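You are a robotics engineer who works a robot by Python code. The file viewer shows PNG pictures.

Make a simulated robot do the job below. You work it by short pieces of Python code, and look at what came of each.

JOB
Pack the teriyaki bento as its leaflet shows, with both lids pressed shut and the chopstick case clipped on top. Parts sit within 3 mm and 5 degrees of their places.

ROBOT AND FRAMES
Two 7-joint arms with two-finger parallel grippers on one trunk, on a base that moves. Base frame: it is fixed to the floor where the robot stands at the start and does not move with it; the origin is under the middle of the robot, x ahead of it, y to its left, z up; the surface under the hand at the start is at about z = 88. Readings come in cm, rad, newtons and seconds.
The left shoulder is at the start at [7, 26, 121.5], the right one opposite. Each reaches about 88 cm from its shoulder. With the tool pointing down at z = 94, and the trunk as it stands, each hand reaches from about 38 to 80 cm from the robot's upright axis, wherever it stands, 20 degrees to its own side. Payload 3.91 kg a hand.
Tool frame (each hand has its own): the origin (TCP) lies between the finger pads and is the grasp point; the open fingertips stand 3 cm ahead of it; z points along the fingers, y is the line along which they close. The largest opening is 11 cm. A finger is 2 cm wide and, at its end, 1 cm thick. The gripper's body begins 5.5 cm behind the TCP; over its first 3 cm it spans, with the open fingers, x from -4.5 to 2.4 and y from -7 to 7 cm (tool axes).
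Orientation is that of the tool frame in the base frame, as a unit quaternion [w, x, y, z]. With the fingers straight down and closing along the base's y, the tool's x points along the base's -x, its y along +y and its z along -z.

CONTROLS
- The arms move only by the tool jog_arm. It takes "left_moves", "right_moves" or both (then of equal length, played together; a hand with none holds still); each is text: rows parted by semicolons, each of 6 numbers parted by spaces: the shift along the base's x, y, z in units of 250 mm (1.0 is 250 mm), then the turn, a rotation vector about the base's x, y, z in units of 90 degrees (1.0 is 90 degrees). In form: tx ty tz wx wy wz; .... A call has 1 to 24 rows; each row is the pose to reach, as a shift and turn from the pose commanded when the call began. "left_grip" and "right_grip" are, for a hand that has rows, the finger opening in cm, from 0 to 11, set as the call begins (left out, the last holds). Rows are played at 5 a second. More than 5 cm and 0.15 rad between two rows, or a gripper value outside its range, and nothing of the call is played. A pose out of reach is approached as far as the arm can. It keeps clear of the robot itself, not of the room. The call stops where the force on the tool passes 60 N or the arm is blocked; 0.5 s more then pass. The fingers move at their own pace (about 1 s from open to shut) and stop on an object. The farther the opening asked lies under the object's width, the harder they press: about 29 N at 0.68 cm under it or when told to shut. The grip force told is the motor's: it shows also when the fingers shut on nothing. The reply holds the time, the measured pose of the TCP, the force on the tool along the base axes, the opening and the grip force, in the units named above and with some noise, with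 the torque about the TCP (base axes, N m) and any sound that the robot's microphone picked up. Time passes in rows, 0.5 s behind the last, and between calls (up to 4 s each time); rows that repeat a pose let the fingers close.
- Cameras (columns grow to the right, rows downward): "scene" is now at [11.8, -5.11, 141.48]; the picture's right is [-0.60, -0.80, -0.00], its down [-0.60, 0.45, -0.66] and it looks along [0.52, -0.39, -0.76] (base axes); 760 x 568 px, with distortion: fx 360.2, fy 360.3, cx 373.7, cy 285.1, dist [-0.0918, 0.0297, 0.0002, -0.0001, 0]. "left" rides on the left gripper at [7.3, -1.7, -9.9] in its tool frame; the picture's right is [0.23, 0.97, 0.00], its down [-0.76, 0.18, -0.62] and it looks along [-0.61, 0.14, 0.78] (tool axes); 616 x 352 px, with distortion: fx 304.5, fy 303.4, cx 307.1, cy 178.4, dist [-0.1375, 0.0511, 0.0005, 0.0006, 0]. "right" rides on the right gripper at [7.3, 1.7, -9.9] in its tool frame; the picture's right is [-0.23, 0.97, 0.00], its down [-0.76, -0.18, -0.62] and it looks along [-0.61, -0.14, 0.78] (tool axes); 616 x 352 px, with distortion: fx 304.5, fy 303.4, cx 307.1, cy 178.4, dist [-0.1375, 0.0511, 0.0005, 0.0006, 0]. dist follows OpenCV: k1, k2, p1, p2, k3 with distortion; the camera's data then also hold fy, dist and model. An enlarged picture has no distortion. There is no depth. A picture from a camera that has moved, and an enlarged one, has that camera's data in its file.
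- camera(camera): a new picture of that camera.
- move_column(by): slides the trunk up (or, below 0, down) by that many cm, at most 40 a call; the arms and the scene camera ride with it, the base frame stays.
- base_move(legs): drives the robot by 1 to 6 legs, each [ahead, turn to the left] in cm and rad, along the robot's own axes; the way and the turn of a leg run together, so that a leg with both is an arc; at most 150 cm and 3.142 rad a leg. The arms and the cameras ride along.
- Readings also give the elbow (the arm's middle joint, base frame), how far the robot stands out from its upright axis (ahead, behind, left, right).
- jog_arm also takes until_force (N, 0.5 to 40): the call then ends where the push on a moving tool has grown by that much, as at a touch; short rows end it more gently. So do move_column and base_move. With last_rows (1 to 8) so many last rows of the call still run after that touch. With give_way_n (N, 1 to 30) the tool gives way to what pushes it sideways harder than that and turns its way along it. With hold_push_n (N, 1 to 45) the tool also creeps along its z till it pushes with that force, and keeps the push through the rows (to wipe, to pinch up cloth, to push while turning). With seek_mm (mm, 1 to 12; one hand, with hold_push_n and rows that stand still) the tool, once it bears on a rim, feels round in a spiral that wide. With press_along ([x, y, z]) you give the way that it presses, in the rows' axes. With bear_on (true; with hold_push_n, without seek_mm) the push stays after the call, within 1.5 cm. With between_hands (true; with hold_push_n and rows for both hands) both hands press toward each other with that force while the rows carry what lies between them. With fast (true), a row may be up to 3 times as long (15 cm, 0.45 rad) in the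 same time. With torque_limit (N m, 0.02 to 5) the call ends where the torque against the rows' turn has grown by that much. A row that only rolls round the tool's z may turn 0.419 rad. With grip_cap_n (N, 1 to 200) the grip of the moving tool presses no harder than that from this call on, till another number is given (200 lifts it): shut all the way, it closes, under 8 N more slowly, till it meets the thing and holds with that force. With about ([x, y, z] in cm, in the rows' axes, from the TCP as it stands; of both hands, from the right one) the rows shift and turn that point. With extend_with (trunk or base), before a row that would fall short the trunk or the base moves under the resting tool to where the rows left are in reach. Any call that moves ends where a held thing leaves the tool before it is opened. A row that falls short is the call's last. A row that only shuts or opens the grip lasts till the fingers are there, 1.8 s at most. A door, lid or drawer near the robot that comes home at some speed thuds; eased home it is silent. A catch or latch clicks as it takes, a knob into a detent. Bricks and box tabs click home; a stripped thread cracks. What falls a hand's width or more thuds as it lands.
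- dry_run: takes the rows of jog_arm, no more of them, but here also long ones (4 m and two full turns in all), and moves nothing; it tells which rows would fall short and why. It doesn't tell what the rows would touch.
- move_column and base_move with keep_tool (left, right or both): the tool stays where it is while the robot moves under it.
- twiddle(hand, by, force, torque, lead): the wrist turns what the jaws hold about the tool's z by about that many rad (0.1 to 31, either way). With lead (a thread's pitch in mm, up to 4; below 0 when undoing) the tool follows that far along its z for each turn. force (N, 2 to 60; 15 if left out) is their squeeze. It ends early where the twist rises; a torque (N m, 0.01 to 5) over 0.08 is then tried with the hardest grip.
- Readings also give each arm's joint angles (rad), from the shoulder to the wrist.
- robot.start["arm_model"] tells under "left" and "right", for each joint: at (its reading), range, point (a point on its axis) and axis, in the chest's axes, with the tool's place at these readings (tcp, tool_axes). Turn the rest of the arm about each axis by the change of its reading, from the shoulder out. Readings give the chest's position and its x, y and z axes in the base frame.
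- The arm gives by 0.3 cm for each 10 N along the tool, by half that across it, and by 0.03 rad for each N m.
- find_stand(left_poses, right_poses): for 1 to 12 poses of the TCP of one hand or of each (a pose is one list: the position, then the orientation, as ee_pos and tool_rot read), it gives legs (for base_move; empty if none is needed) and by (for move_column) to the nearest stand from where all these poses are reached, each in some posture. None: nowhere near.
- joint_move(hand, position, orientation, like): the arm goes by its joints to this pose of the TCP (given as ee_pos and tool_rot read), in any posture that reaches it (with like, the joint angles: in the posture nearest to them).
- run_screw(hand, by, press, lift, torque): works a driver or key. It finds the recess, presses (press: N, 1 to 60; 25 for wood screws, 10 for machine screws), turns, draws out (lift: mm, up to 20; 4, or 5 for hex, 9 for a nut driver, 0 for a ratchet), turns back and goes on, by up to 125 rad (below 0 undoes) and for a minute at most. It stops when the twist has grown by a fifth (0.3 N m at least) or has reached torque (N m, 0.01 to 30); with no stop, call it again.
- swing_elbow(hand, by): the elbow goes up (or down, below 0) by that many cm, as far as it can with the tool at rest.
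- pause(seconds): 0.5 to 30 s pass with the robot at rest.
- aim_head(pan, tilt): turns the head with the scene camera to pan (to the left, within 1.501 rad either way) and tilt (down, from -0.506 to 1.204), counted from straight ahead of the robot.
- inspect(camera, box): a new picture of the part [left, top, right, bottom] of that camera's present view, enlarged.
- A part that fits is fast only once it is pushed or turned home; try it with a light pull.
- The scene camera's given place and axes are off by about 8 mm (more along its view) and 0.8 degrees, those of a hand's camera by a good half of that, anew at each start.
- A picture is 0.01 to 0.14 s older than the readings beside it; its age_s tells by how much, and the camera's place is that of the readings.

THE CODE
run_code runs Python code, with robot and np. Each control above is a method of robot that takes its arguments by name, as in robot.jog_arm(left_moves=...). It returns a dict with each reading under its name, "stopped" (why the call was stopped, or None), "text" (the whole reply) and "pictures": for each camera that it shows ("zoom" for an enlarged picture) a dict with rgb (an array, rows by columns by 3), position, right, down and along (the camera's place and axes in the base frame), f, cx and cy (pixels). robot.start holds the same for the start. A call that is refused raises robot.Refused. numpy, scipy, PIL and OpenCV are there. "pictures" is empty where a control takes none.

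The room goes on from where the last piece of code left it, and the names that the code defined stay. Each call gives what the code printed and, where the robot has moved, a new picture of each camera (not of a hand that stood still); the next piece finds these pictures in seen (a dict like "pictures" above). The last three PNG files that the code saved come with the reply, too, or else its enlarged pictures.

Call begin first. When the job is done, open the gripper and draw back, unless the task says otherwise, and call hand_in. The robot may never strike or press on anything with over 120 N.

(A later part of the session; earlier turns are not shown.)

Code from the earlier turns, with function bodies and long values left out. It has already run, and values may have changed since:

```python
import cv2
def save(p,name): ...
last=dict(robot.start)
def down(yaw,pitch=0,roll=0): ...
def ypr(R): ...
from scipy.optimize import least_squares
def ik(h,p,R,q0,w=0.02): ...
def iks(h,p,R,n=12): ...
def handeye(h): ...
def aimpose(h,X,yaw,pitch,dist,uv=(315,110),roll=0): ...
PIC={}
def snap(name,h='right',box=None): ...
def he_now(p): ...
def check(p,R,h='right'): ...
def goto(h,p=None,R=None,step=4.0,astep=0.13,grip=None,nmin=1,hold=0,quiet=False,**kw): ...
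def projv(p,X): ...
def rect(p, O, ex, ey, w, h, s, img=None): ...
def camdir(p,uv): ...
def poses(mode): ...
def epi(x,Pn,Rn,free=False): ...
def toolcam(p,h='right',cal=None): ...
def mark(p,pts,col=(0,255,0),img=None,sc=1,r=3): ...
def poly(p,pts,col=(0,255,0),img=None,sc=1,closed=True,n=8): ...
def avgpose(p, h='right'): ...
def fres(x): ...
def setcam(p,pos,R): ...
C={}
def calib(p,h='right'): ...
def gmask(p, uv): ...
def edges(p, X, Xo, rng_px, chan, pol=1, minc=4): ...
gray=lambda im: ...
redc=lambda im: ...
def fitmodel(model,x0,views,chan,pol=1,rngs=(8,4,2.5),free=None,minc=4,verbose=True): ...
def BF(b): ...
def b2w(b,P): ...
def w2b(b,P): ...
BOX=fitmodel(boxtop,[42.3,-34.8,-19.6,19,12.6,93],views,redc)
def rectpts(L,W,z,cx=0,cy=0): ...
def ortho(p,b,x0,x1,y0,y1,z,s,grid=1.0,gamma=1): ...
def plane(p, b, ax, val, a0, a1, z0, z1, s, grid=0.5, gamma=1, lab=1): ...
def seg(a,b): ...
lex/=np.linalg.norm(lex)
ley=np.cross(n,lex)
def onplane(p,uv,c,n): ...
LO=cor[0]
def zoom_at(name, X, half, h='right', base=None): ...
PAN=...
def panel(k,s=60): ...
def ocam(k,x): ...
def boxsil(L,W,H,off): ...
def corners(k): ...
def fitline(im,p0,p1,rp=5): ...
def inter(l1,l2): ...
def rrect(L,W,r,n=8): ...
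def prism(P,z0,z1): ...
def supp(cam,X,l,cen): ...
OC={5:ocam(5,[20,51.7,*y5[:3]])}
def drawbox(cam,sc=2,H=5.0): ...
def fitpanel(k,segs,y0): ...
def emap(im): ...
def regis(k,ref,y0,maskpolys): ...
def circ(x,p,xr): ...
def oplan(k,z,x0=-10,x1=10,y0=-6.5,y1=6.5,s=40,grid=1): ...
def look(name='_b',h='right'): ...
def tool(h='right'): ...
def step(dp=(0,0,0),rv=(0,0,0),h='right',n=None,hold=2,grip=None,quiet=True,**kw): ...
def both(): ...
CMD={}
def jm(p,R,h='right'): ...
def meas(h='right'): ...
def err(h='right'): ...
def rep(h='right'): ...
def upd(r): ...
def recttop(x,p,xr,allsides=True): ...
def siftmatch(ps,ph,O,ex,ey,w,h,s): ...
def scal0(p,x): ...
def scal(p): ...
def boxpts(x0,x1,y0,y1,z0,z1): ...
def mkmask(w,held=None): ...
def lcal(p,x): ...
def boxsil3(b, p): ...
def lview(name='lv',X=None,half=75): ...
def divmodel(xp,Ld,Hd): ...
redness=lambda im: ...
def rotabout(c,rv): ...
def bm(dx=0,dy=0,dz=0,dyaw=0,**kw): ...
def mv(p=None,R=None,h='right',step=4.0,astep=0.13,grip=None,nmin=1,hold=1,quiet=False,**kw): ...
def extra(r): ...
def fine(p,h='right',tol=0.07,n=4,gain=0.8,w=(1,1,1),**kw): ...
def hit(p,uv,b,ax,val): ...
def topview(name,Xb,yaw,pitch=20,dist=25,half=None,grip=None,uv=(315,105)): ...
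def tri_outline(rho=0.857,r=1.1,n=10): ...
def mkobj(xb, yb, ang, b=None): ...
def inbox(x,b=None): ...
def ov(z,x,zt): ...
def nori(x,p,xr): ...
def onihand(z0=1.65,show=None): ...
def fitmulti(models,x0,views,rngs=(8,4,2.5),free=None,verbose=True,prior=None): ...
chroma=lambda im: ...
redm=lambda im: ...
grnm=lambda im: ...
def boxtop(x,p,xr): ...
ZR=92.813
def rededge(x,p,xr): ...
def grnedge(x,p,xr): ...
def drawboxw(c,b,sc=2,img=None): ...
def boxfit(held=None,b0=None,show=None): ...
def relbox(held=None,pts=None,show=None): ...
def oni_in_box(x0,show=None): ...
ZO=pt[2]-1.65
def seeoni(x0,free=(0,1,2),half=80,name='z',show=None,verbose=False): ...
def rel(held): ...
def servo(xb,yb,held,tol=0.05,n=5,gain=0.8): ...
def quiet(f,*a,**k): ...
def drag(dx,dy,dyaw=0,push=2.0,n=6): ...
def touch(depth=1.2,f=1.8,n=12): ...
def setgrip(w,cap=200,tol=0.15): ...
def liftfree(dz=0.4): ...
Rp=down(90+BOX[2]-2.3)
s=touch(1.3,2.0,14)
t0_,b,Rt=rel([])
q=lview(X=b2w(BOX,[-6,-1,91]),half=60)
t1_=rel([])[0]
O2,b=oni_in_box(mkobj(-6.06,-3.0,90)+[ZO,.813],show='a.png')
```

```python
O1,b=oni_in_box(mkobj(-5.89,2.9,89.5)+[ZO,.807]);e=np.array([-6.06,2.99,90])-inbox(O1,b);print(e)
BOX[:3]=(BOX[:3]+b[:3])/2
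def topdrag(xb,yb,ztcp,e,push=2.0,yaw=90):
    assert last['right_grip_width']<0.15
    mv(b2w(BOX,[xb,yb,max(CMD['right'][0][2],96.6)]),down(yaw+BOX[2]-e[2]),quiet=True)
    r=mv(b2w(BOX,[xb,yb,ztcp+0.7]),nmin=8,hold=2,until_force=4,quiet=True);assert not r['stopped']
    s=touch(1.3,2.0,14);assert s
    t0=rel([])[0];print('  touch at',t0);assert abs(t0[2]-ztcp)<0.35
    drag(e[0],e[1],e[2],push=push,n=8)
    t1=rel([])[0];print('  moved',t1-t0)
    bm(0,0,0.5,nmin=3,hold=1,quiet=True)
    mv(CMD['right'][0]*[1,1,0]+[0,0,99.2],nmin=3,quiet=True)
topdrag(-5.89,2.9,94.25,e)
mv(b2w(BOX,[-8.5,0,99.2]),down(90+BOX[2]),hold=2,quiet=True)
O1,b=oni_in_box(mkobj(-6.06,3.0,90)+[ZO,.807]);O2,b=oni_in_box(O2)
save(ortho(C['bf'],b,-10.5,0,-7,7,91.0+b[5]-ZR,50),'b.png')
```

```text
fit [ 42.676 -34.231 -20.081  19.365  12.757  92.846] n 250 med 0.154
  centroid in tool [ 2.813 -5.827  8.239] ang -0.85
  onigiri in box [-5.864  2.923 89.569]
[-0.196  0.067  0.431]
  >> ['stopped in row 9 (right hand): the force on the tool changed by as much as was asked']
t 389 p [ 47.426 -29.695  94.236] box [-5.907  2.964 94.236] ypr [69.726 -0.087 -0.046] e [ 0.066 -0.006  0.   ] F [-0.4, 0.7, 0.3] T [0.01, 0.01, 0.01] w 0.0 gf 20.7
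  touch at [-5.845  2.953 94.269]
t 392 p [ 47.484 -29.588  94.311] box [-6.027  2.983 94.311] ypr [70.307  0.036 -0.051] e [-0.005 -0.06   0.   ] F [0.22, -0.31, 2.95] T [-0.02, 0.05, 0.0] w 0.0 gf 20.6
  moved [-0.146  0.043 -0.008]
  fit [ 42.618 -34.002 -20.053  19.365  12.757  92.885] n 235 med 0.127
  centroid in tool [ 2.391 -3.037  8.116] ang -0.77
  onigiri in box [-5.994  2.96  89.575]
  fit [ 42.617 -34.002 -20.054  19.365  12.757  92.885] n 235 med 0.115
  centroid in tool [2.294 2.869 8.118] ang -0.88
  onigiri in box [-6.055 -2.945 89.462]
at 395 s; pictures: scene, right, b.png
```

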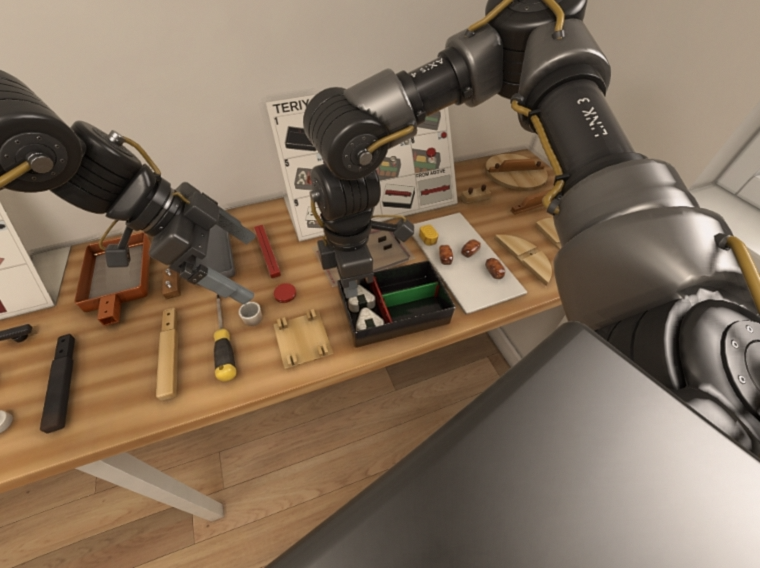

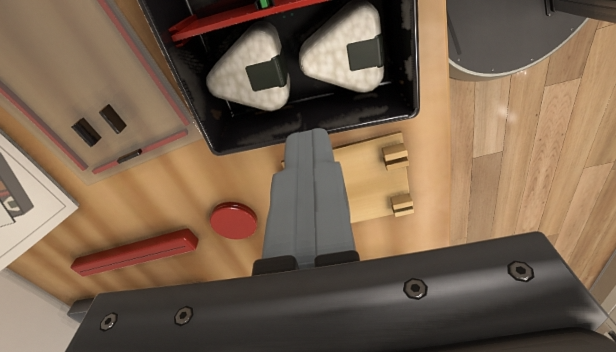

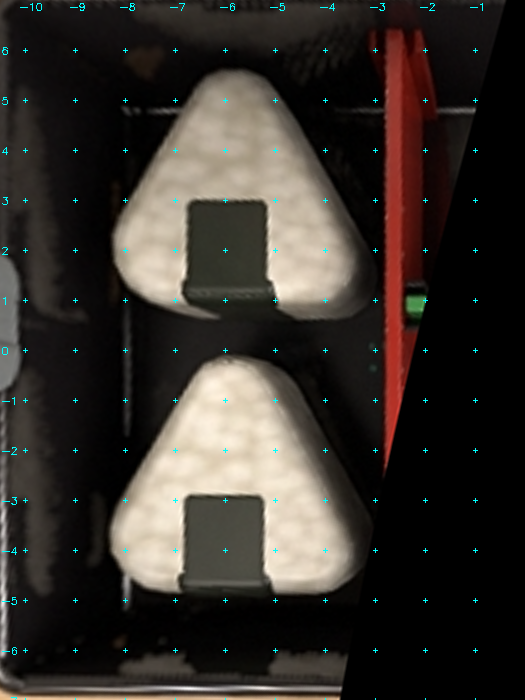

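```python
B0=np.array([42.28,-34.84,-19.25])
def w_old(x,y,z): return b2w(B0,[x,y,z])
mv(CMD['right'][0]+[0,0,4],quiet=True);setgrip(11)
def topview(name,X,yaw,pitch=20,dist=25,half=None,uv=(315,105),extra_=()):
    p,R=aimpose('right',X,yaw,pitch,dist,uv)
    e,mg=check(p,R)
    if e>0.1: print('unreachable',name,e);return None
    assert (p+R[:,2]*3)[2]-5.5*abs(R[2,1])>95.0
    mv(p,R,hold=2,quiet=True)
    c=look(name);c['gm']=mkmask(last['right_grip_width'])
    out=[]
    if half:
        for j,Y in enumerate([X]+list(extra_)):
            z=zoom_at(name+'z%d'%j,Y,half,base=PIC[name]);z['gm']=c['gm'];out.append(z)
        return out
    return c
CH0=[w_old(15.1,10.1,89.7),w_old(21.3,10.2,89.7),w_old(23.2,3.5,89.7),w_old(13.7,16.45,90.5)]
VV=[]
for i,(y,pt_) in enumerate([(70,20),(20,0),(115,0),(160,5),(205,0),(250,15)]):
    o_=topview('c%d'%i,w_old(18.5,9.5,90),y,pt_,24,half=55,extra_=CH0)
    if o_: VV.append(o_[1:])
save(np.vstack([np.hstack([v[k]['rgb'][:,158:458] for v in VV]) for k in range(3)]),'a.png')
```

```text
grip 11.0 gf 0.0 F [0.04, -0.03, -0.05]
at 412 s; pictures: scene, right, a.png
```

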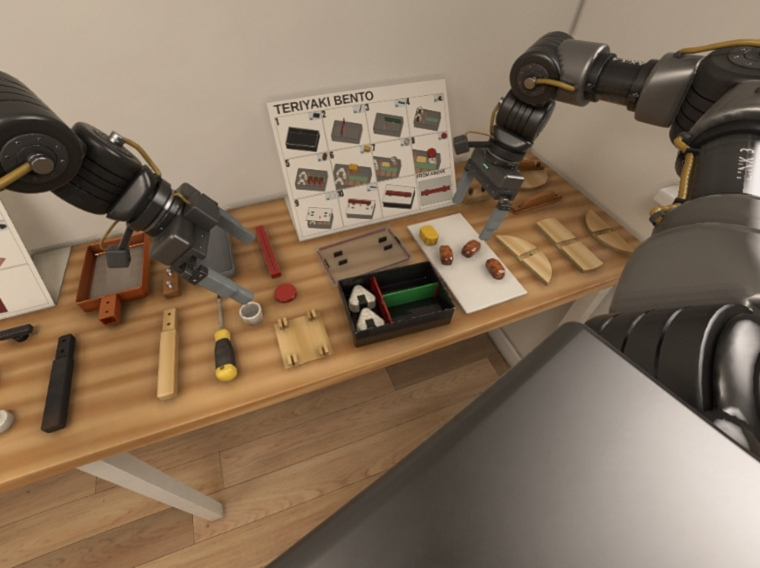

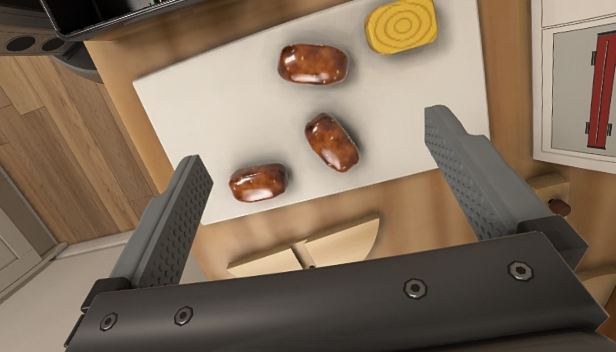

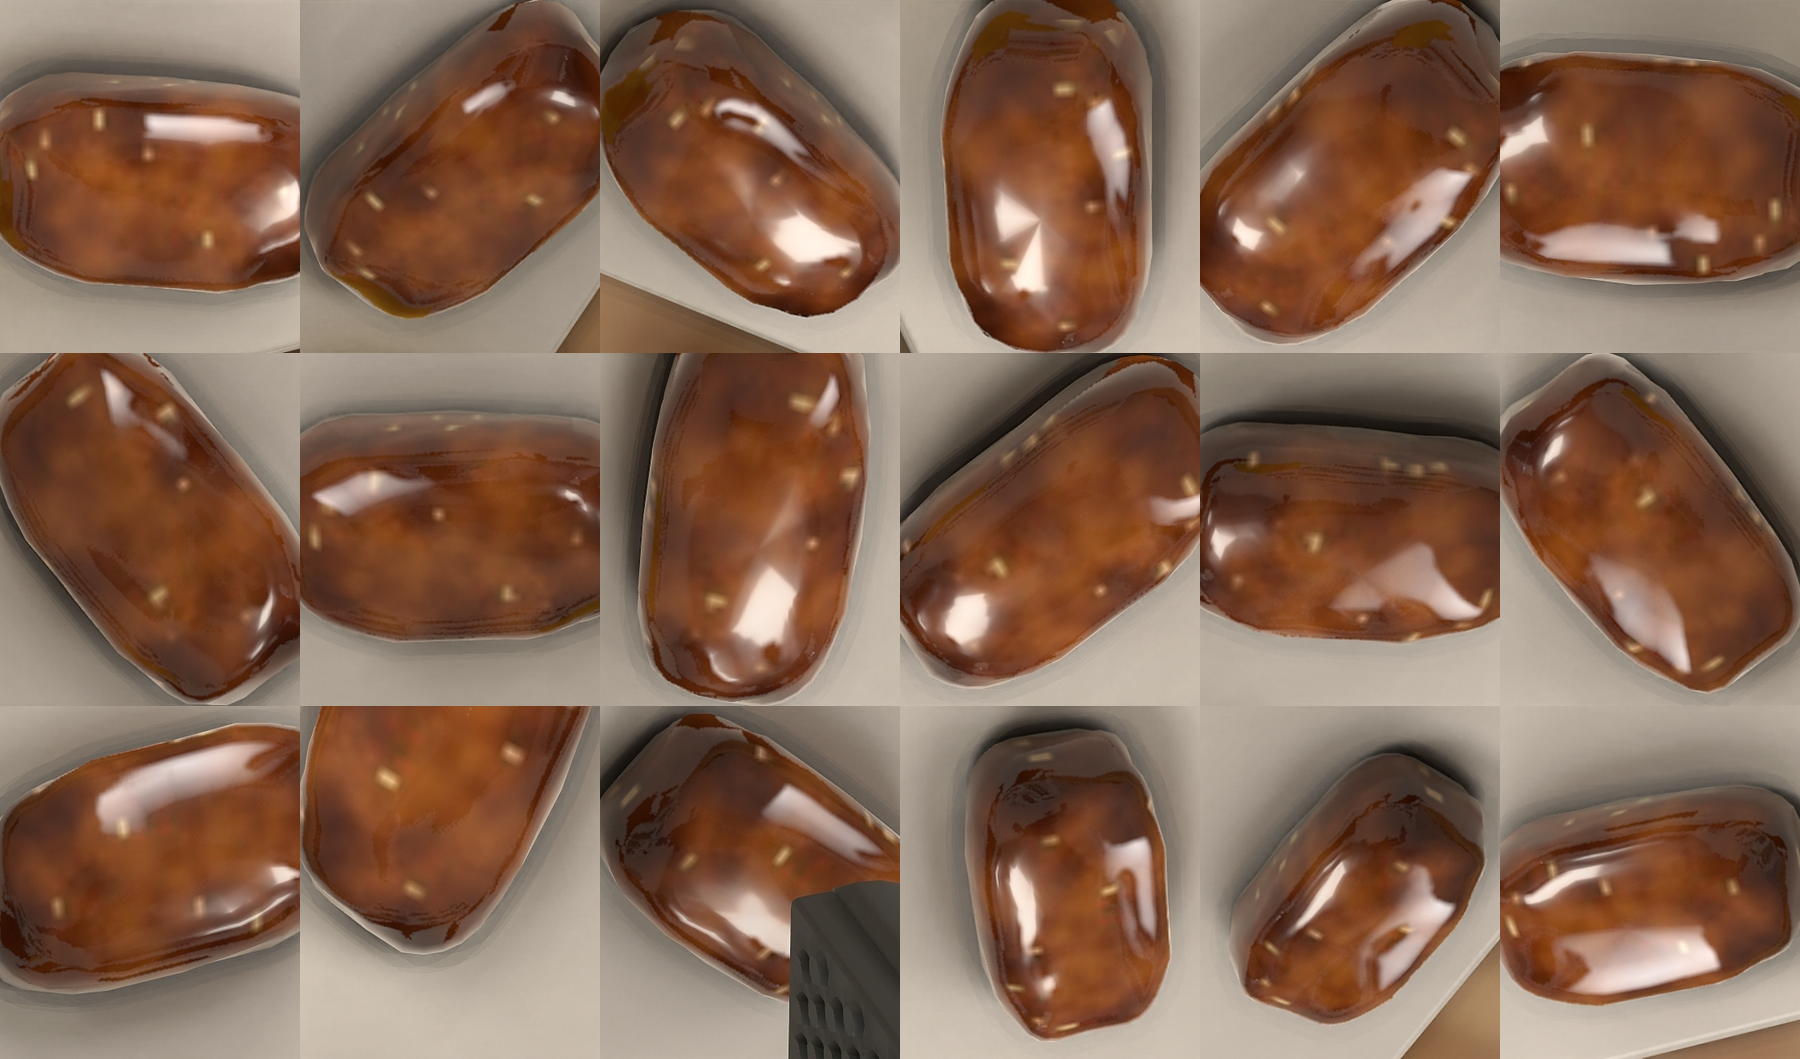

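```python
def superell(a,b,c,n1,n2,N=48,Mv=17):
    u=np.linspace(0,2*np.pi,N,endpoint=False);v=np.linspace(-np.pi/2,np.pi/2,Mv)
    sp=lambda x,e:np.sign(x)*np.abs(x)**e
    U,V=np.meshgrid(u,v)
    return np.stack([a*sp(np.cos(V),2/n2)*sp(np.cos(U),2/n1),b*sp(np.cos(V),2/n2)*sp(np.sin(U),2/n1),c*sp(np.sin(V),2/n2)],-1).reshape(-1,3)
def chpts(x): return b2w(x,superell(x[4],x[5],x[6],x[7],x[8])+[0,0,x[3]])
def chmask(p,x,thr=0.30):
    im=cv2.GaussianBlur(p['rgb'].astype(np.float32),(0,0),0.8)
    sat=(im[...,0]-im[...,2])/(im[...,0]+8)
    m=((sat>thr)&(im[...,1]<0.78*im[...,0])).astype(np.uint8)
    u=projv(p,chpts(x));k=p['f']/np.linalg.norm(np.array(p['position'])-[x[0],x[1],x[3]])
    roi=np.zeros(m.shape,np.uint8);cv2.fillConvexPoly(roi,cv2.convexHull(u.astype(np.int32)),1)
    d=int(.4*k)*2+1;roi=cv2.dilate(roi,cv2.getStructuringElement(cv2.MORPH_ELLIPSE,(d,d)))
    m=cv2.morphologyEx(m*roi,cv2.MORPH_OPEN,np.ones((3,3),np.uint8))
    n,lab,stt,_=cv2.connectedComponentsWithStats(m)
    if n<2: return None
    j=1+stt[1:,4].argmax();vv,uu=np.nonzero(lab==j)
    return cv2.convexHull(np.c_[uu,vv].astype(np.int32))[:,0].astype(float),k
ANG=np.linspace(0,2*np.pi,36,endpoint=False);DIRS=np.c_[np.cos(ANG),np.sin(ANG)]
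def chfit(x0,views,free=range(9),thr=.30,its=2):
    x=np.array(x0,float);free=list(free)
    for it in range(its):
        obs=[]
        for p in views:
            r=chmask(p,x,thr)
            if r is None: continue
            H,k=r;s=(H@DIRS.T);j=s.argmax(0);P=H[j];h_,w_=p['rgb'].shape[:2]
            u=projv(p,chpts(x));Pm=u[(u@DIRS.T).argmax(0)]
            ok=np.ones(36,bool)
            for Q in(P,Pm): ok&=(Q[:,0]>3)&(Q[:,0]<w_-4)&(Q[:,1]>3)&(Q[:,1]<h_-4)
            if ok.sum()<5: continue
            ok[ok]=gmask(p,Pm[ok])
            obs.append((p,s.max(0)+.5,ok,k))
        def f(y):
            z=x.copy();z[free]=y;X=chpts(z)
            return np.concatenate([(((projv(p,X)@DIRS.T).max(0)-s)/k)[ok] for p,s,ok,k in obs])
        s_=least_squares(f,x[free],loss='soft_l1',f_scale=.05,x_scale=.1);x[free]=s_.x
    print('  ch',x,'n',len(s_.fun),'med',np.median(np.abs(s_.fun)).round(3));return x
CH=[]
for k,(xb,yb,an) in enumerate([(15.1,10.1,77),(21.3,10.2,27),(23.2,3.5,90)]):
    x0=mkobj(xb,yb,an,B0)+[89.7,1.35,2.45,1.1,3.2,3.2]
    CH.append(chfit(x0,[v[k] for v in VV]+[C['c%d'%i] for i in range(6)]));print(inbox(CH[-1],B0))
def chov(p,x,im=None,col=(0,255,0)):
    im=p['rgb'].copy() if im is None else im
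    cv2.polylines(im,[cv2.convexHull((projv(p,chpts(x))*16).astype(np.int32))],True,col,1,cv2.LINE_AA,4);return im
save(np.vstack([np.hstack([cv2.resize(chov(v[k],CH[k])[:,90:526],None,fx=.7,fy=.7) for v in VV]) for k in range(3)]),'a.png')
```

```text
code89:4: RuntimeWarning: divide by zero encountered in power
  sp=lambda x,e:np.sign(x)*np.abs(x)**e
code89:4: RuntimeWarning: invalid value encountered in multiply
  sp=lambda x,e:np.sign(x)*np.abs(x)**e
  ch [ 46.793 -52.252 -35.76   89.299   1.447   2.573   2.118   3.163   2.06 ] n 414 med 0.042
[14.951 10.001 73.49 ]
  ch [ 44.824 -58.393 -82.447  89.527   1.456   2.584   2.193   3.024   1.612] n 405 med 0.04
[21.397 10.167 26.803]
  ch [ 37.476 -58.107 -18.967  89.41    1.409   2.473   1.026   3.301   4.827] n 361 med 0.042
[23.55   3.135 90.283]
at 412 s; pictures: a.png
```

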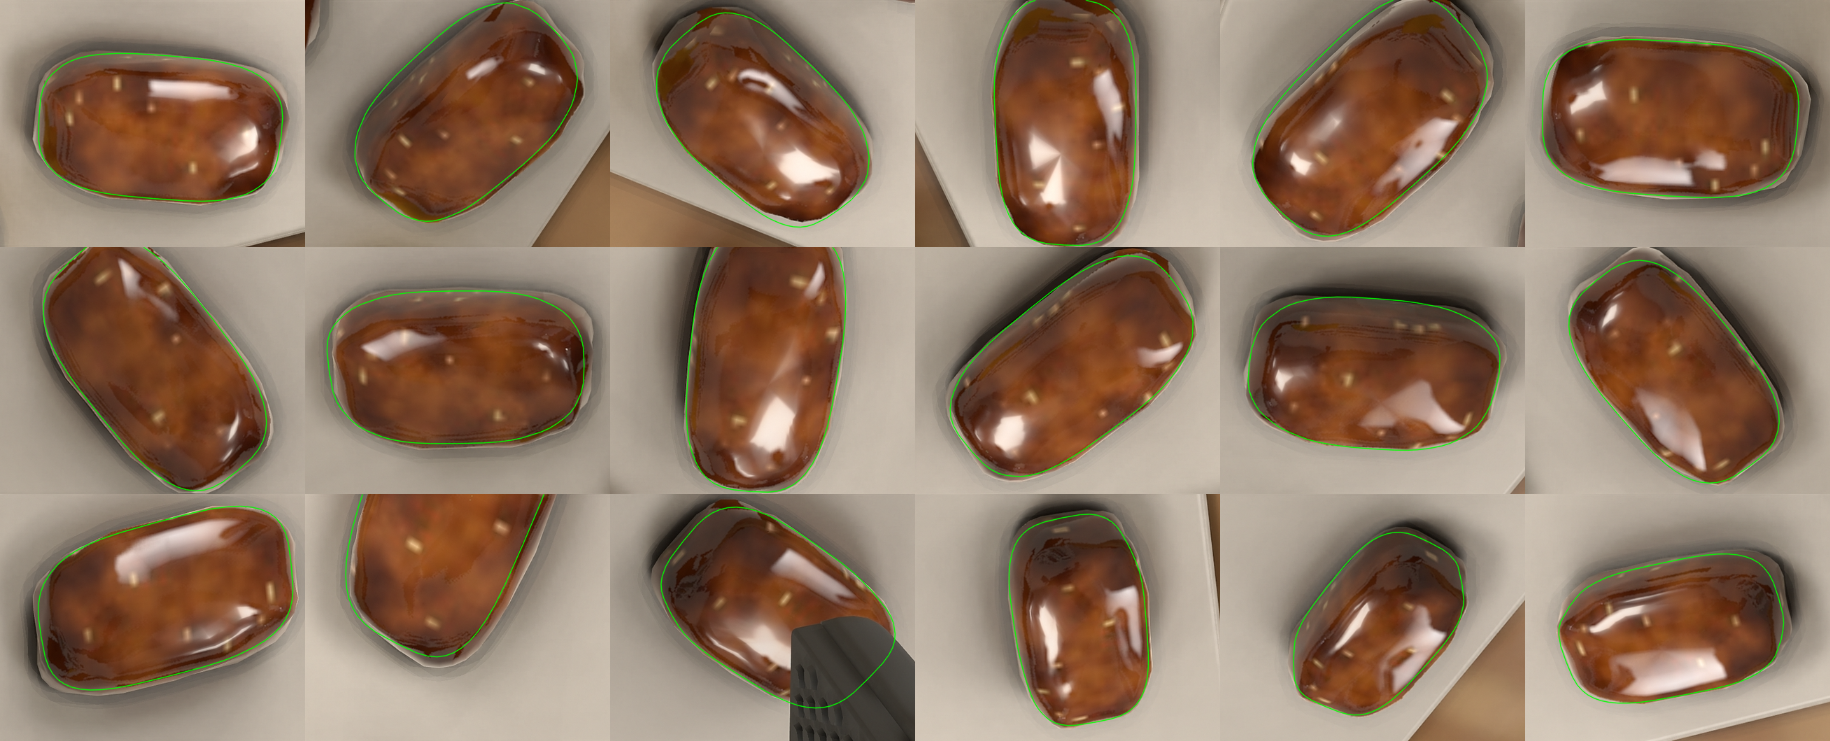

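```python
import warnings;warnings.filterwarnings('ignore')
for k in range(3):
    x0=CH[k].copy();x0[3]=89.55;x0[6]=1.0;x0[8]=4.0
    CH[k]=chfit(x0,[v[k] for v in VV]+[C['c%d'%i] for i in range(6)],free=[0,1,2,3,4,5,7],thr=.26);print(inbox(CH[k],B0))
q=lview(X=w_old(18,9,90),half=51)
im=q['rgb'].copy()
for k in range(3): chov(q,CH[k],im)
save(cv2.resize(im[::-1,::-1],None,fx=2,fy=2),'b.png')
def seech(x0,half=110,free=(0,1,2),show=None,held=None,thr=.26):
    z=zoom_at('z',[x0[0],x0[1],x0[3]],half);z['gm']=mkmask(last['right_grip_width'],held)
    x=quiet(chfit,x0,[z],free=free,thr=thr,its=3)
    pt,Rt=z['tool'];print('  chicken in tool',Rt.T@(np.array([x[0],x[1],x[3]])-pt),'ang',((x[2]-ypr(Rt)[0]+90)%180-90).round(2))
    if show: save(chov(z,x),show)
    return x,z
k=0;xk=CH[k];Rk=down(xk[2]+180)
mv([xk[0],xk[1],102],Rk,quiet=True);setgrip(4.4)
mv([xk[0],xk[1],95.0],hold=2)
x,z=seech(xk,show='a.png')
```

```text
ch [ 46.797 -52.252 -35.784  89.359   1.46    2.559   1.      3.074   4.   ] n 414 med 0.044
[14.949 10.004 73.466]
  ch [ 44.821 -58.39  -82.358  89.488   1.426   2.546   1.      2.952   4.   ] n 404 med 0.045
[21.395 10.163 26.892]
  ch [ 37.468 -58.109 -18.624  89.412   1.431   2.512   1.      3.239   4.   ] n 360 med 0.044
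[23.554  3.128 90.626]
  grip 4.42 gf 0.1 F [-0.03, 0.08, 0.24]
t 419 p [ 46.791 -52.28   94.94 ] box [15.529 10.106 94.94 ] ypr [144.281  -0.22   -0.077] e [-0.006 -0.029 -0.06 ] F [0.45, 0.41, -0.72] T [-0.02, 0.0, -0.01] w 4.42 gf 0.1
  chicken in tool [-0.077 -0.045  5.581] ang -1.27
at 419 s; pictures: scene, right, b.png, a.png
```

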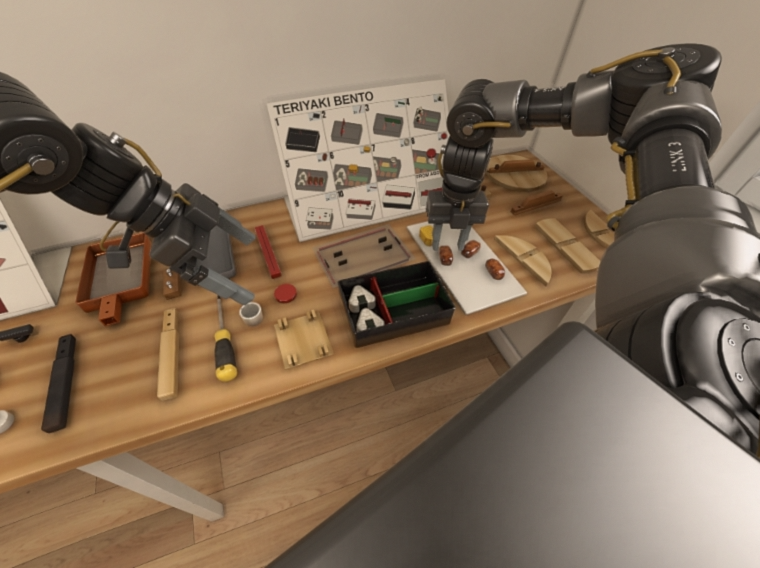

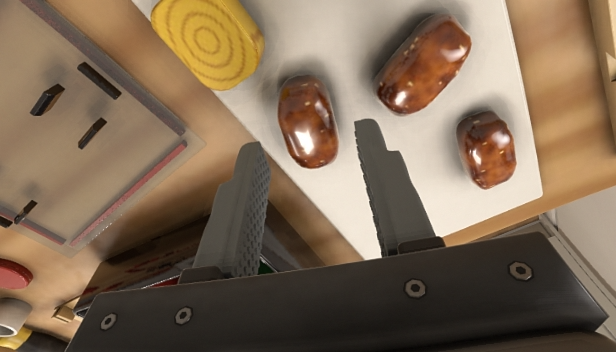

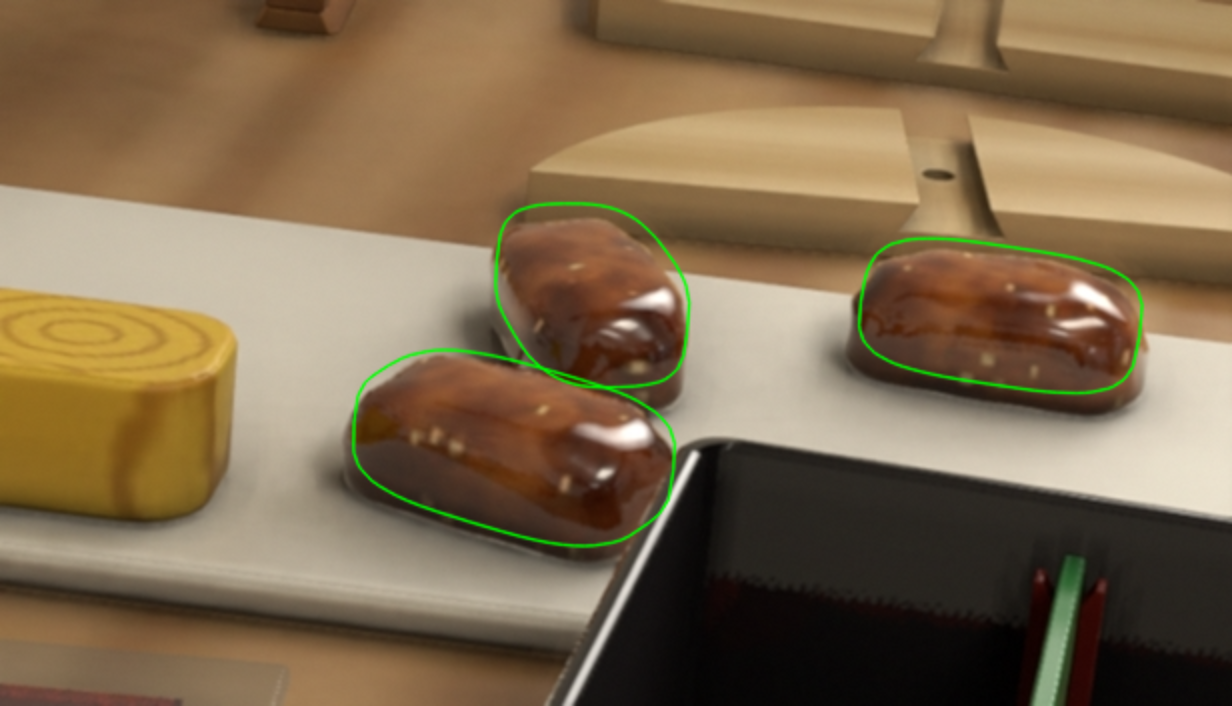

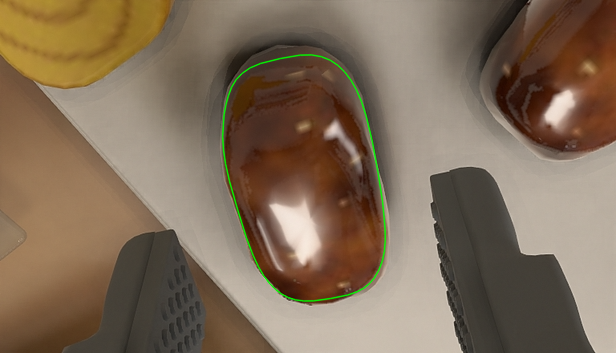

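```python
def grasp(cap=7,wexp=None,tol=0.35):
    mv(grip=0,hold=8,grip_cap_n=cap,quiet=True)
    for i in range(5):
        w0=last['right_grip_width']
        mv(hold=3,quiet=True)
        if abs(last['right_grip_width']-w0)<0.04 and last['right_grasp_force']>0.5*cap: break
    rep()
    if wexp: assert abs(last['right_grip_width']-wexp)<tol,'unexpected width'
r=mv([x[0]+.006,x[1]+.029,92.4],nmin=8,hold=2,until_force=4);assert not r['stopped']
s=touch(1.3,2.0,14);assert s
ZP=meas()[0][2];print('plate touch tcp z',ZP)
bm(0,0,0.22,hold=2,quiet=True)
x,z=seech(x)
grasp(7,2.95)
x,z=seech(x)
bm(0,0,2,nmin=6,hold=2);x[3]+=2
x,z=seech(x,show='a.png')
```

```text
t 421 p [ 46.794 -52.165  92.397] box [15.419 10.069 92.397] ypr [144.287  -0.29   -0.139] e [ 0.046 -0.013 -0.003] F [0.01, -0.2, 0.02] T [0.01, -0.03, -0.04] w 4.42 gf 0.1
  >> ['stopped in row 8 (right hand): the force on the tool changed by as much as was asked']
t 424 p [ 46.811 -52.132  91.862] box [15.383 10.074 91.862] ypr [144.235  -0.239  -0.058] e [0.063 0.019 0.   ] F [-0.2, -0.6, 1.0] T [-0.01, -0.03, 0.03] w 4.42 gf 0.1
plate touch tcp z 91.86153974269033
  chicken in tool [0.008 0.054 2.673] ang -1.43
t 428 p [ 46.834 -52.135  92.121] box [15.378 10.097 92.121] ypr [144.251  -0.286  -0.151] e [0.087 0.016 0.04 ] F [0.03, 0.18, 0.34] T [0.03, -0.01, 0.01] w 2.87 gf 6.5
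  chicken in tool [0.085 0.017 2.762] ang -3.84
t 430 p [ 46.803 -52.197  94.045] box [15.446 10.09  94.045] ypr [144.252  -0.241  -0.133] e [ 0.056 -0.046 -0.036] F [0.12, -0.33, -0.42] T [0.03, 0.02, 0.03] w 2.87 gf 6.3
  chicken in tool [ 0.095 -0.012  2.686] ang -2.94
at 430 s; pictures: scene, right, a.png
```

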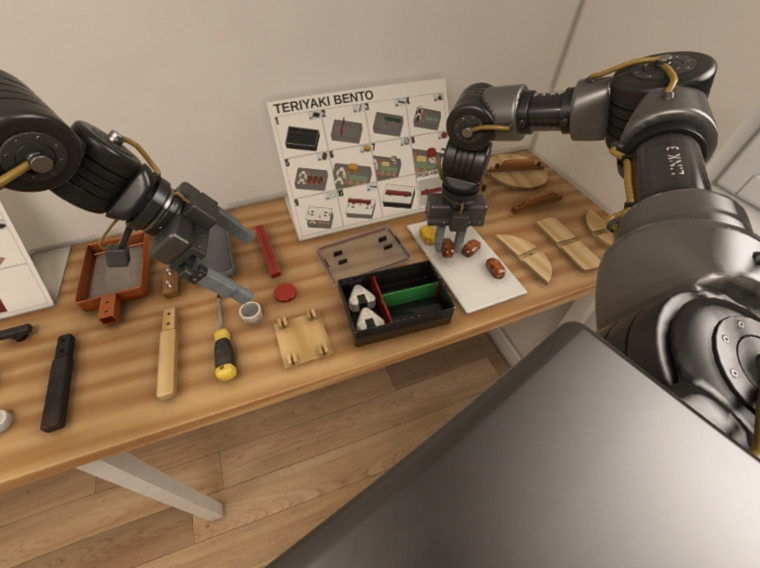

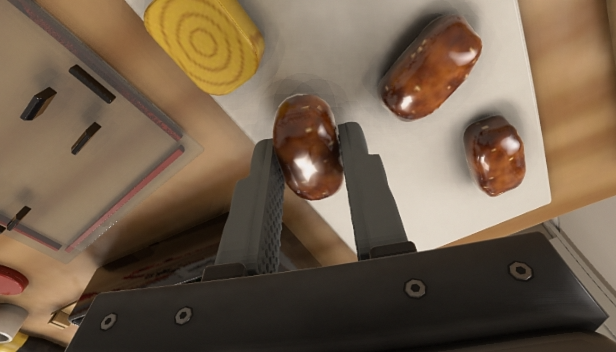

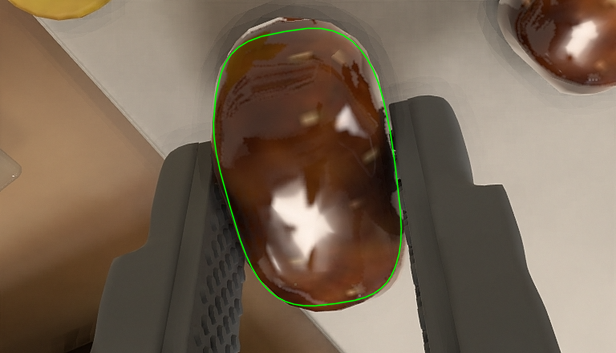

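```python
XH=x.copy()
rows=[]
for k,flip in((0,0),(1,0),(2,180)):
    fr=[CH[k][0],CH[k][1],CH[k][2]+flip]
    cands=sorted([v[k] for v in VV]+[C['f0z'],C['f3z'],C['f4z']],key=lambda p:np.linalg.norm(w2b(fr,p['position'])[:2])/(p['position'][2]-89))
    rows+= [ortho(p,fr,-2.2,2.2,-3.2,3.2,89.2,60,grid=1) for p in cands[:2]]
ic=cv2.resize(rect(C['L5'],LO+(PAN[5][0]+2.9)*lex+(PAN[5][1]+4.5)*ley,lex,-ley,2.6,2.0,192),None,fx=1,fy=1)
pl=ortho(OC[5],[0,0,90],-3.5,9,-4,3.5,2.8,80,grid=1)
top=np.hstack(rows);bot=np.zeros((600,top.shape[1],3),np.uint8);bot[:,:1000]=pl;bot[:384,1020:1020+ic.shape[1]]=ic
save(np.vstack([top,bot]),'a.png')
```

```text
at 430 s; pictures: a.png
```

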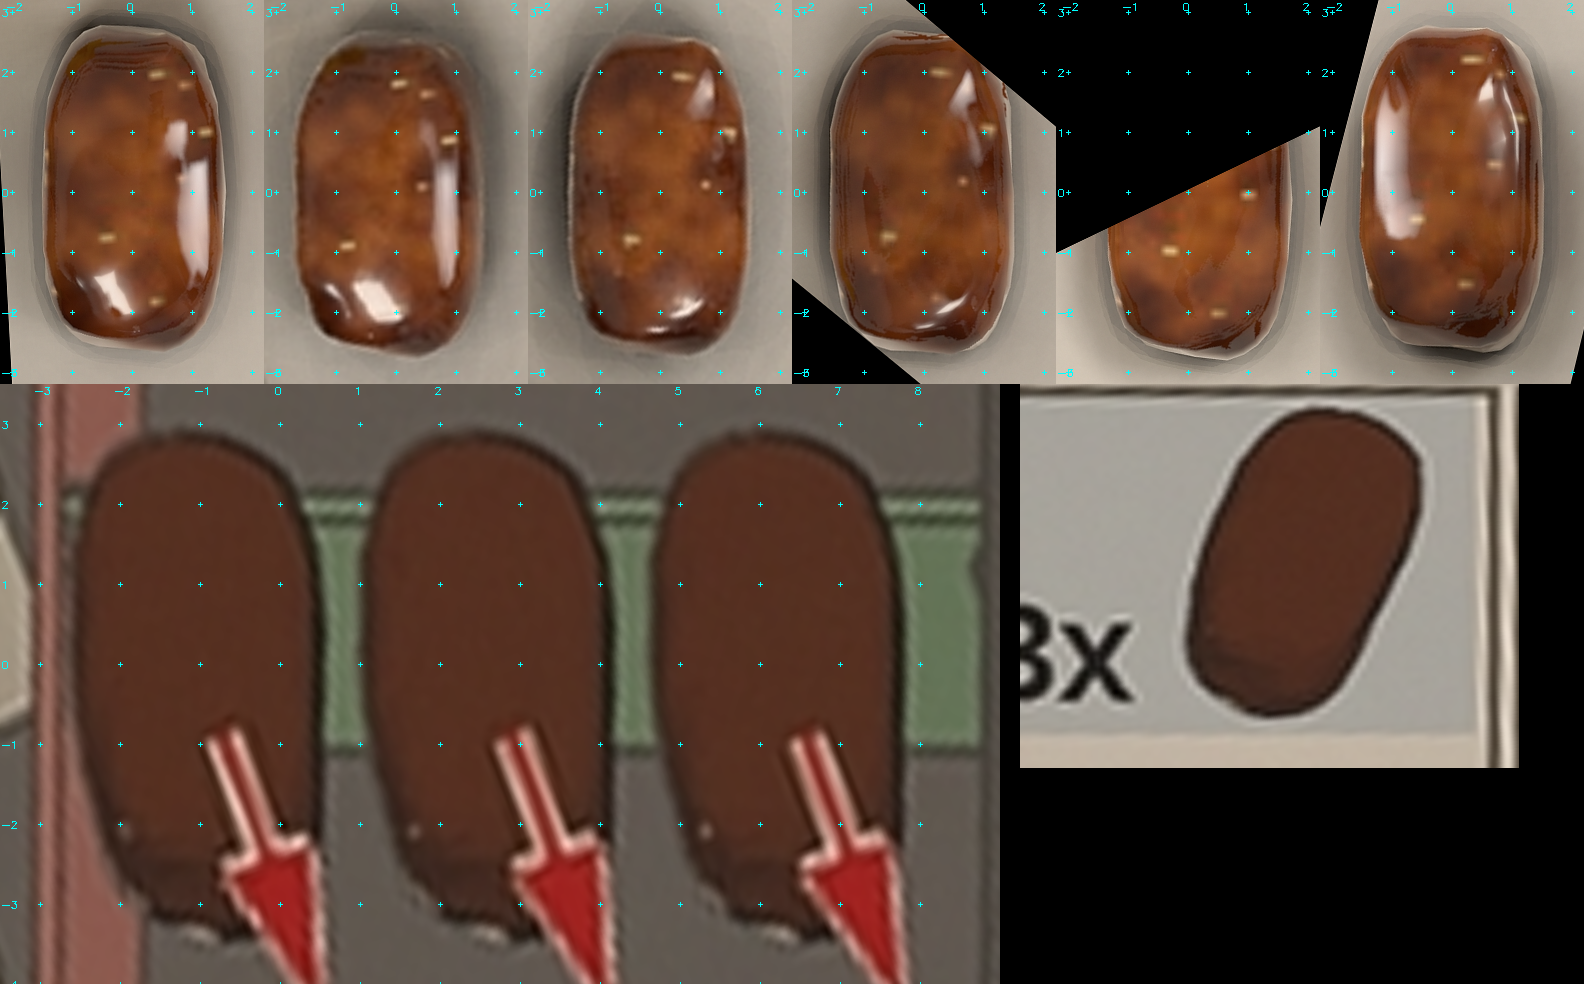

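```python
bm(0,0,5.5,nmin=2,quiet=True)
Rp=down(180+BOX[2]+1.5)
heldC=[boxpts(-3,3,-1.6,1.6,1.3,3.8)]
mv(b2w(BOX,[1.1,-2.85,99.5]),Rp,step=3,quiet=True)
mv(b2w(BOX,[1.1,-2.85,97.0]),hold=2,quiet=True)
b,pt,Rt=relbox(heldC,show='a.png')
t,b=servo(1.1,-2.85,heldC,tol=.08)
```

```text
fit [ 42.459 -34.162 -19.799  19.365  12.757  92.909] n 298 med 0.245
  tcp in box [ 1.132 -2.74  96.886] yaw rel 1.29
   servo [ 1.132 -2.74  96.887] yaw 1.29
   servo [ 1.088 -2.856 96.969] yaw 1.33
at 435 s; pictures: scene, right, a.png
```

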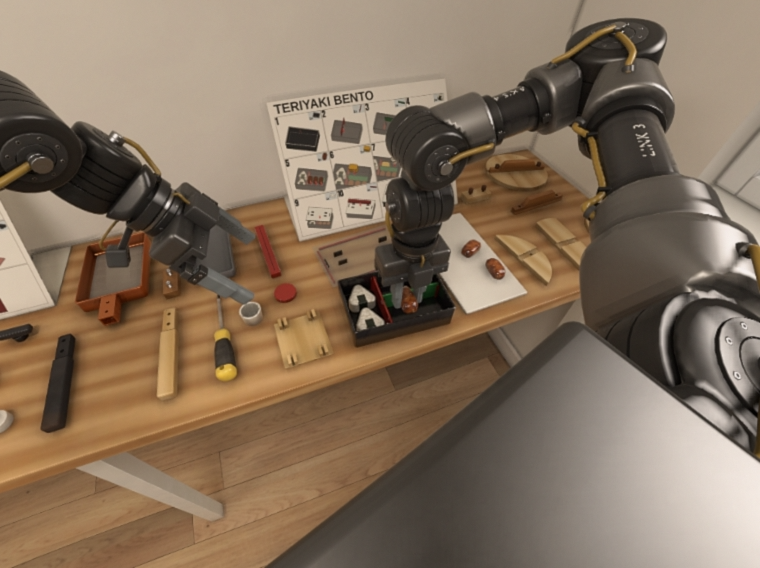

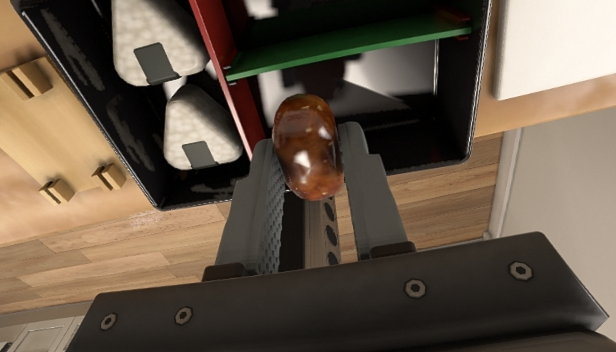

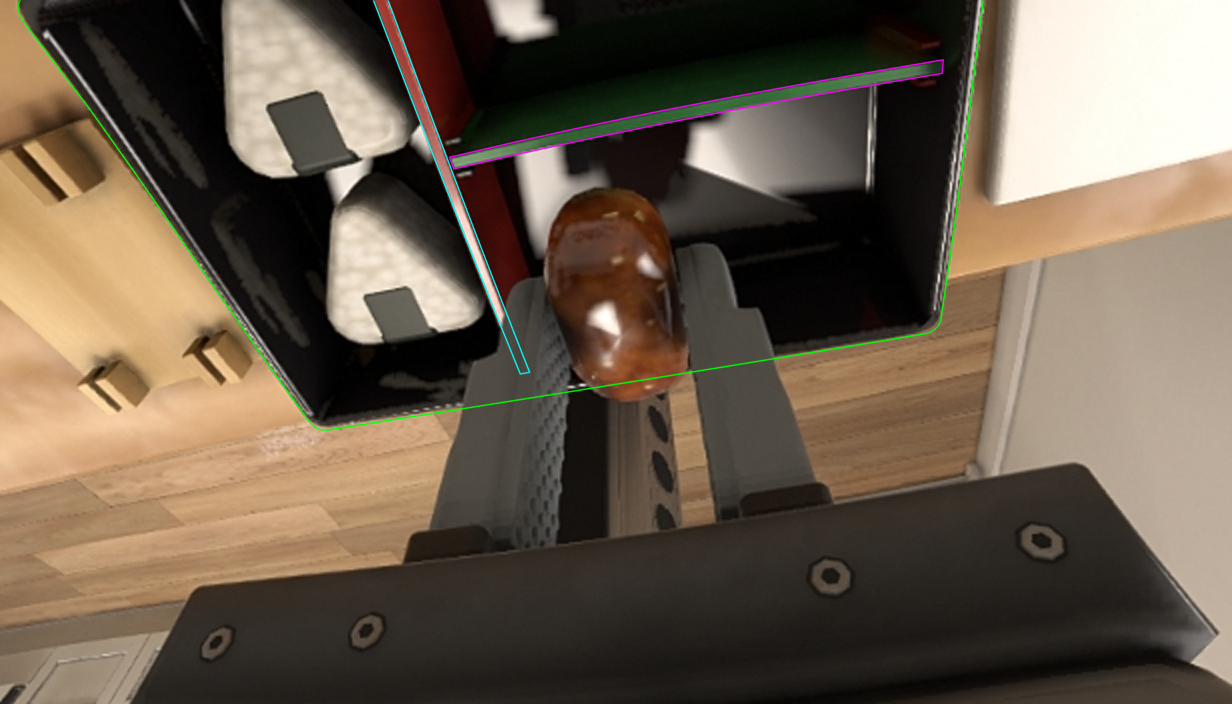

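```python
r=bm(0,0,-4.45,nmin=12,hold=2,until_force=3.5);assert not r['stopped']
t,b=servo(1.1,-2.85,heldC,tol=.08,n=2)
s=touch(1.1,2.0,14);assert s
t=rel(heldC)[0];print(t);assert abs(t[2]-91.8)<0.3
setgrip(3.4);liftfree()
bm(0,0,6,nmin=6,quiet=True)
setgrip(9)
def chview(yaw=160,pitch=18,xb=3.5,dist=22):
    return topview('v',b2w(BOX,[xb,-2.7,89.3]),yaw+BOX[2]+20,pitch,dist)
chview(xb=1.1)
b,_=boxfit()
z=zoom_at('z',b2w(BOX,[1.1,-2.7,89.3]),70)
save(ortho(z,b,-2,4.5,-6.5,1,88.9+b[5]-ZR,90,grid=.5,gamma=.7),'a.png');print(w2b(b,z['position']))
```

```text
t 438 p [ 39.558 -34.28   92.508] box [ 1.096 -2.856 92.508] ypr [161.466  -0.377  -0.086] e [ 0.07  -0.048 -0.042] F [0.33, 0.14, -0.33] T [0.01, 0.03, -0.05] w 2.87 gf 6.3
   servo [ 1.218 -2.878 92.511] yaw 1.44
   servo [ 1.111 -2.819 92.484] yaw 1.44
  >> ['stopped in row 13 (right hand): the force on the tool changed by as much as was asked']
t 442 p [ 39.665 -34.09   91.765] box [ 0.881 -2.821 91.765] ypr [161.501  -0.351  -0.088] e [0.123 0.06  0.   ] F [0.4, -0.4, 0.1] T [0.01, -0.01, 0.0] w 2.87 gf 6.2
[ 0.979 -2.794 91.703]
  grip 3.39 gf 0.0 F [-0.11, -0.19, 0.24]
  lift test F [-0.04, -0.14, -0.21]
  grip 8.93 gf 0.1 F [0.1, 0.07, -0.11]
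unreachable v 1.0325626618884436
  fit [ 42.545 -34.175 -19.887  19.365  12.757  92.824] n 288 med 0.303
[  2.375   5.26  107.384]
at 449 s; pictures: scene, right, a.png
```

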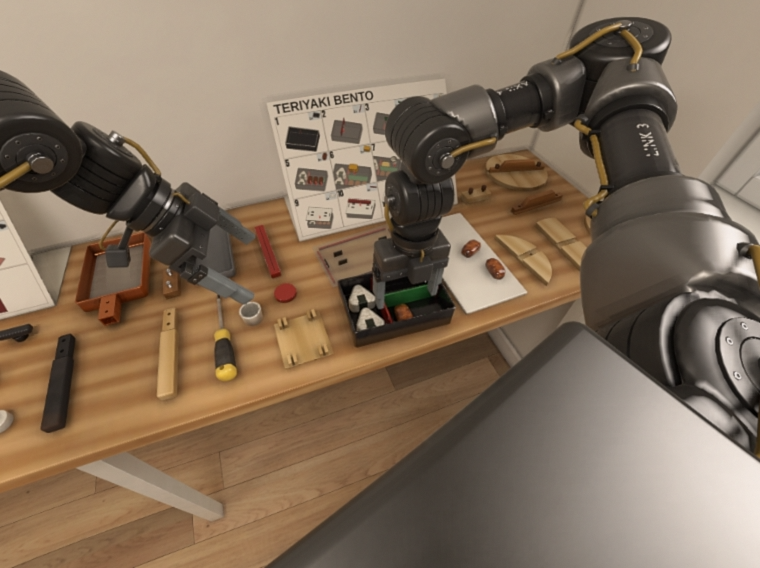

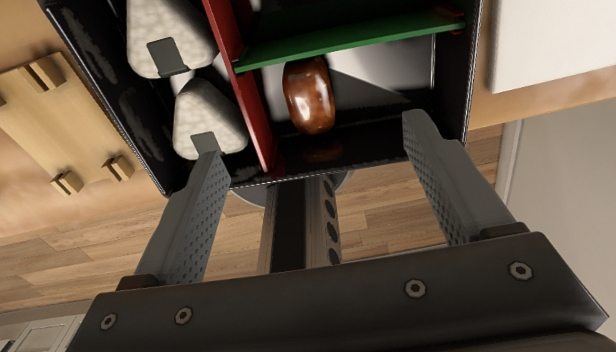

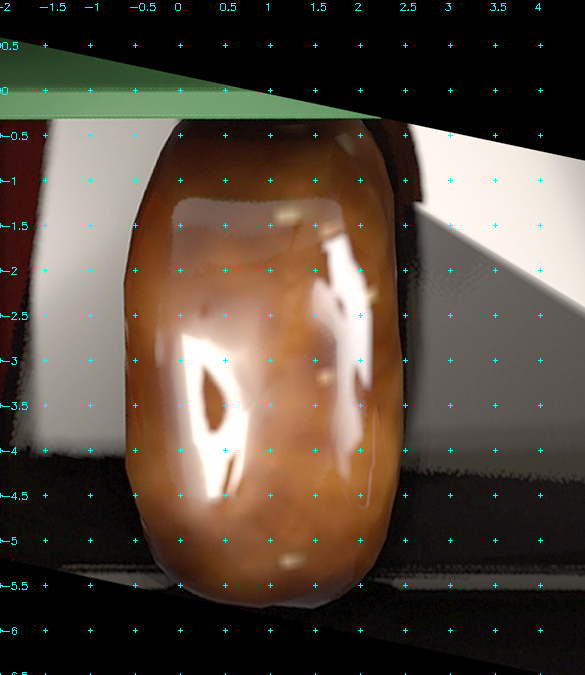

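```python
setgrip(0.0)
Rp=down(180+BOX[2])
mv(b2w(BOX,[4.3,-2.75,97]),Rp,quiet=True)
r=mv(b2w(BOX,[4.3,-2.75,91.9]),nmin=12,hold=2,until_force=4,quiet=True);assert not r['stopped']
t,b=servo(3.9,-2.75,[],tol=.08,n=3)
r=bm(2.2-t[0],0,0,nmin=12,hold=2,until_force=4,quiet=True);assert not r['stopped']
t=rel([])[0];print(t)
r=bm(1.76-t[0],0,0,nmin=6,hold=2,until_force=3,quiet=True)
t=rel([])[0];print(t)
bm(0.6,0,0,nmin=2,quiet=True);bm(0,0,6.5,nmin=3,quiet=True)
mv(b2w(BOX,[3,-2.7,101]),down(110),quiet=True)
setgrip(9)
def chtop(xb):
    p,R=aimpose('right',b2w(BOX,[xb,-2.7,89.3]),90+BOX[2],22,23,(315,105))
    mv(p,R,hold=2,quiet=True)
    b,_=boxfit();z=zoom_at('z',b2w(b,[xb,-2.7,89.3]),70);print('  cam',w2b(b,z['position']));return b,z
b,z=chtop(-0.7)
save(ortho(z,b,-3.5,2.5,-6.5,1,88.9+b[5]-ZR,90,grid=.5,gamma=.7),'a.png')
```

```text
grip 0.01 gf 21.4 F [0.27, -0.08, -0.21]
   servo [ 4.423 -2.622 91.842] yaw 0.39
   servo [ 3.987 -2.77  91.796] yaw 0.29
   servo [ 3.922 -2.726 91.863] yaw 0.28
[ 2.208 -2.689 91.762]
[ 1.736 -2.684 91.821]
  grip 8.94 gf 0.0 F [-0.05, -0.08, 0.3]
  fit [ 42.648 -34.238 -20.008  19.365  12.757  92.836] n 378 med 0.256
  cam [  1.294  -4.158 111.98 ]
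at 469 s; pictures: scene, right, a.png
```

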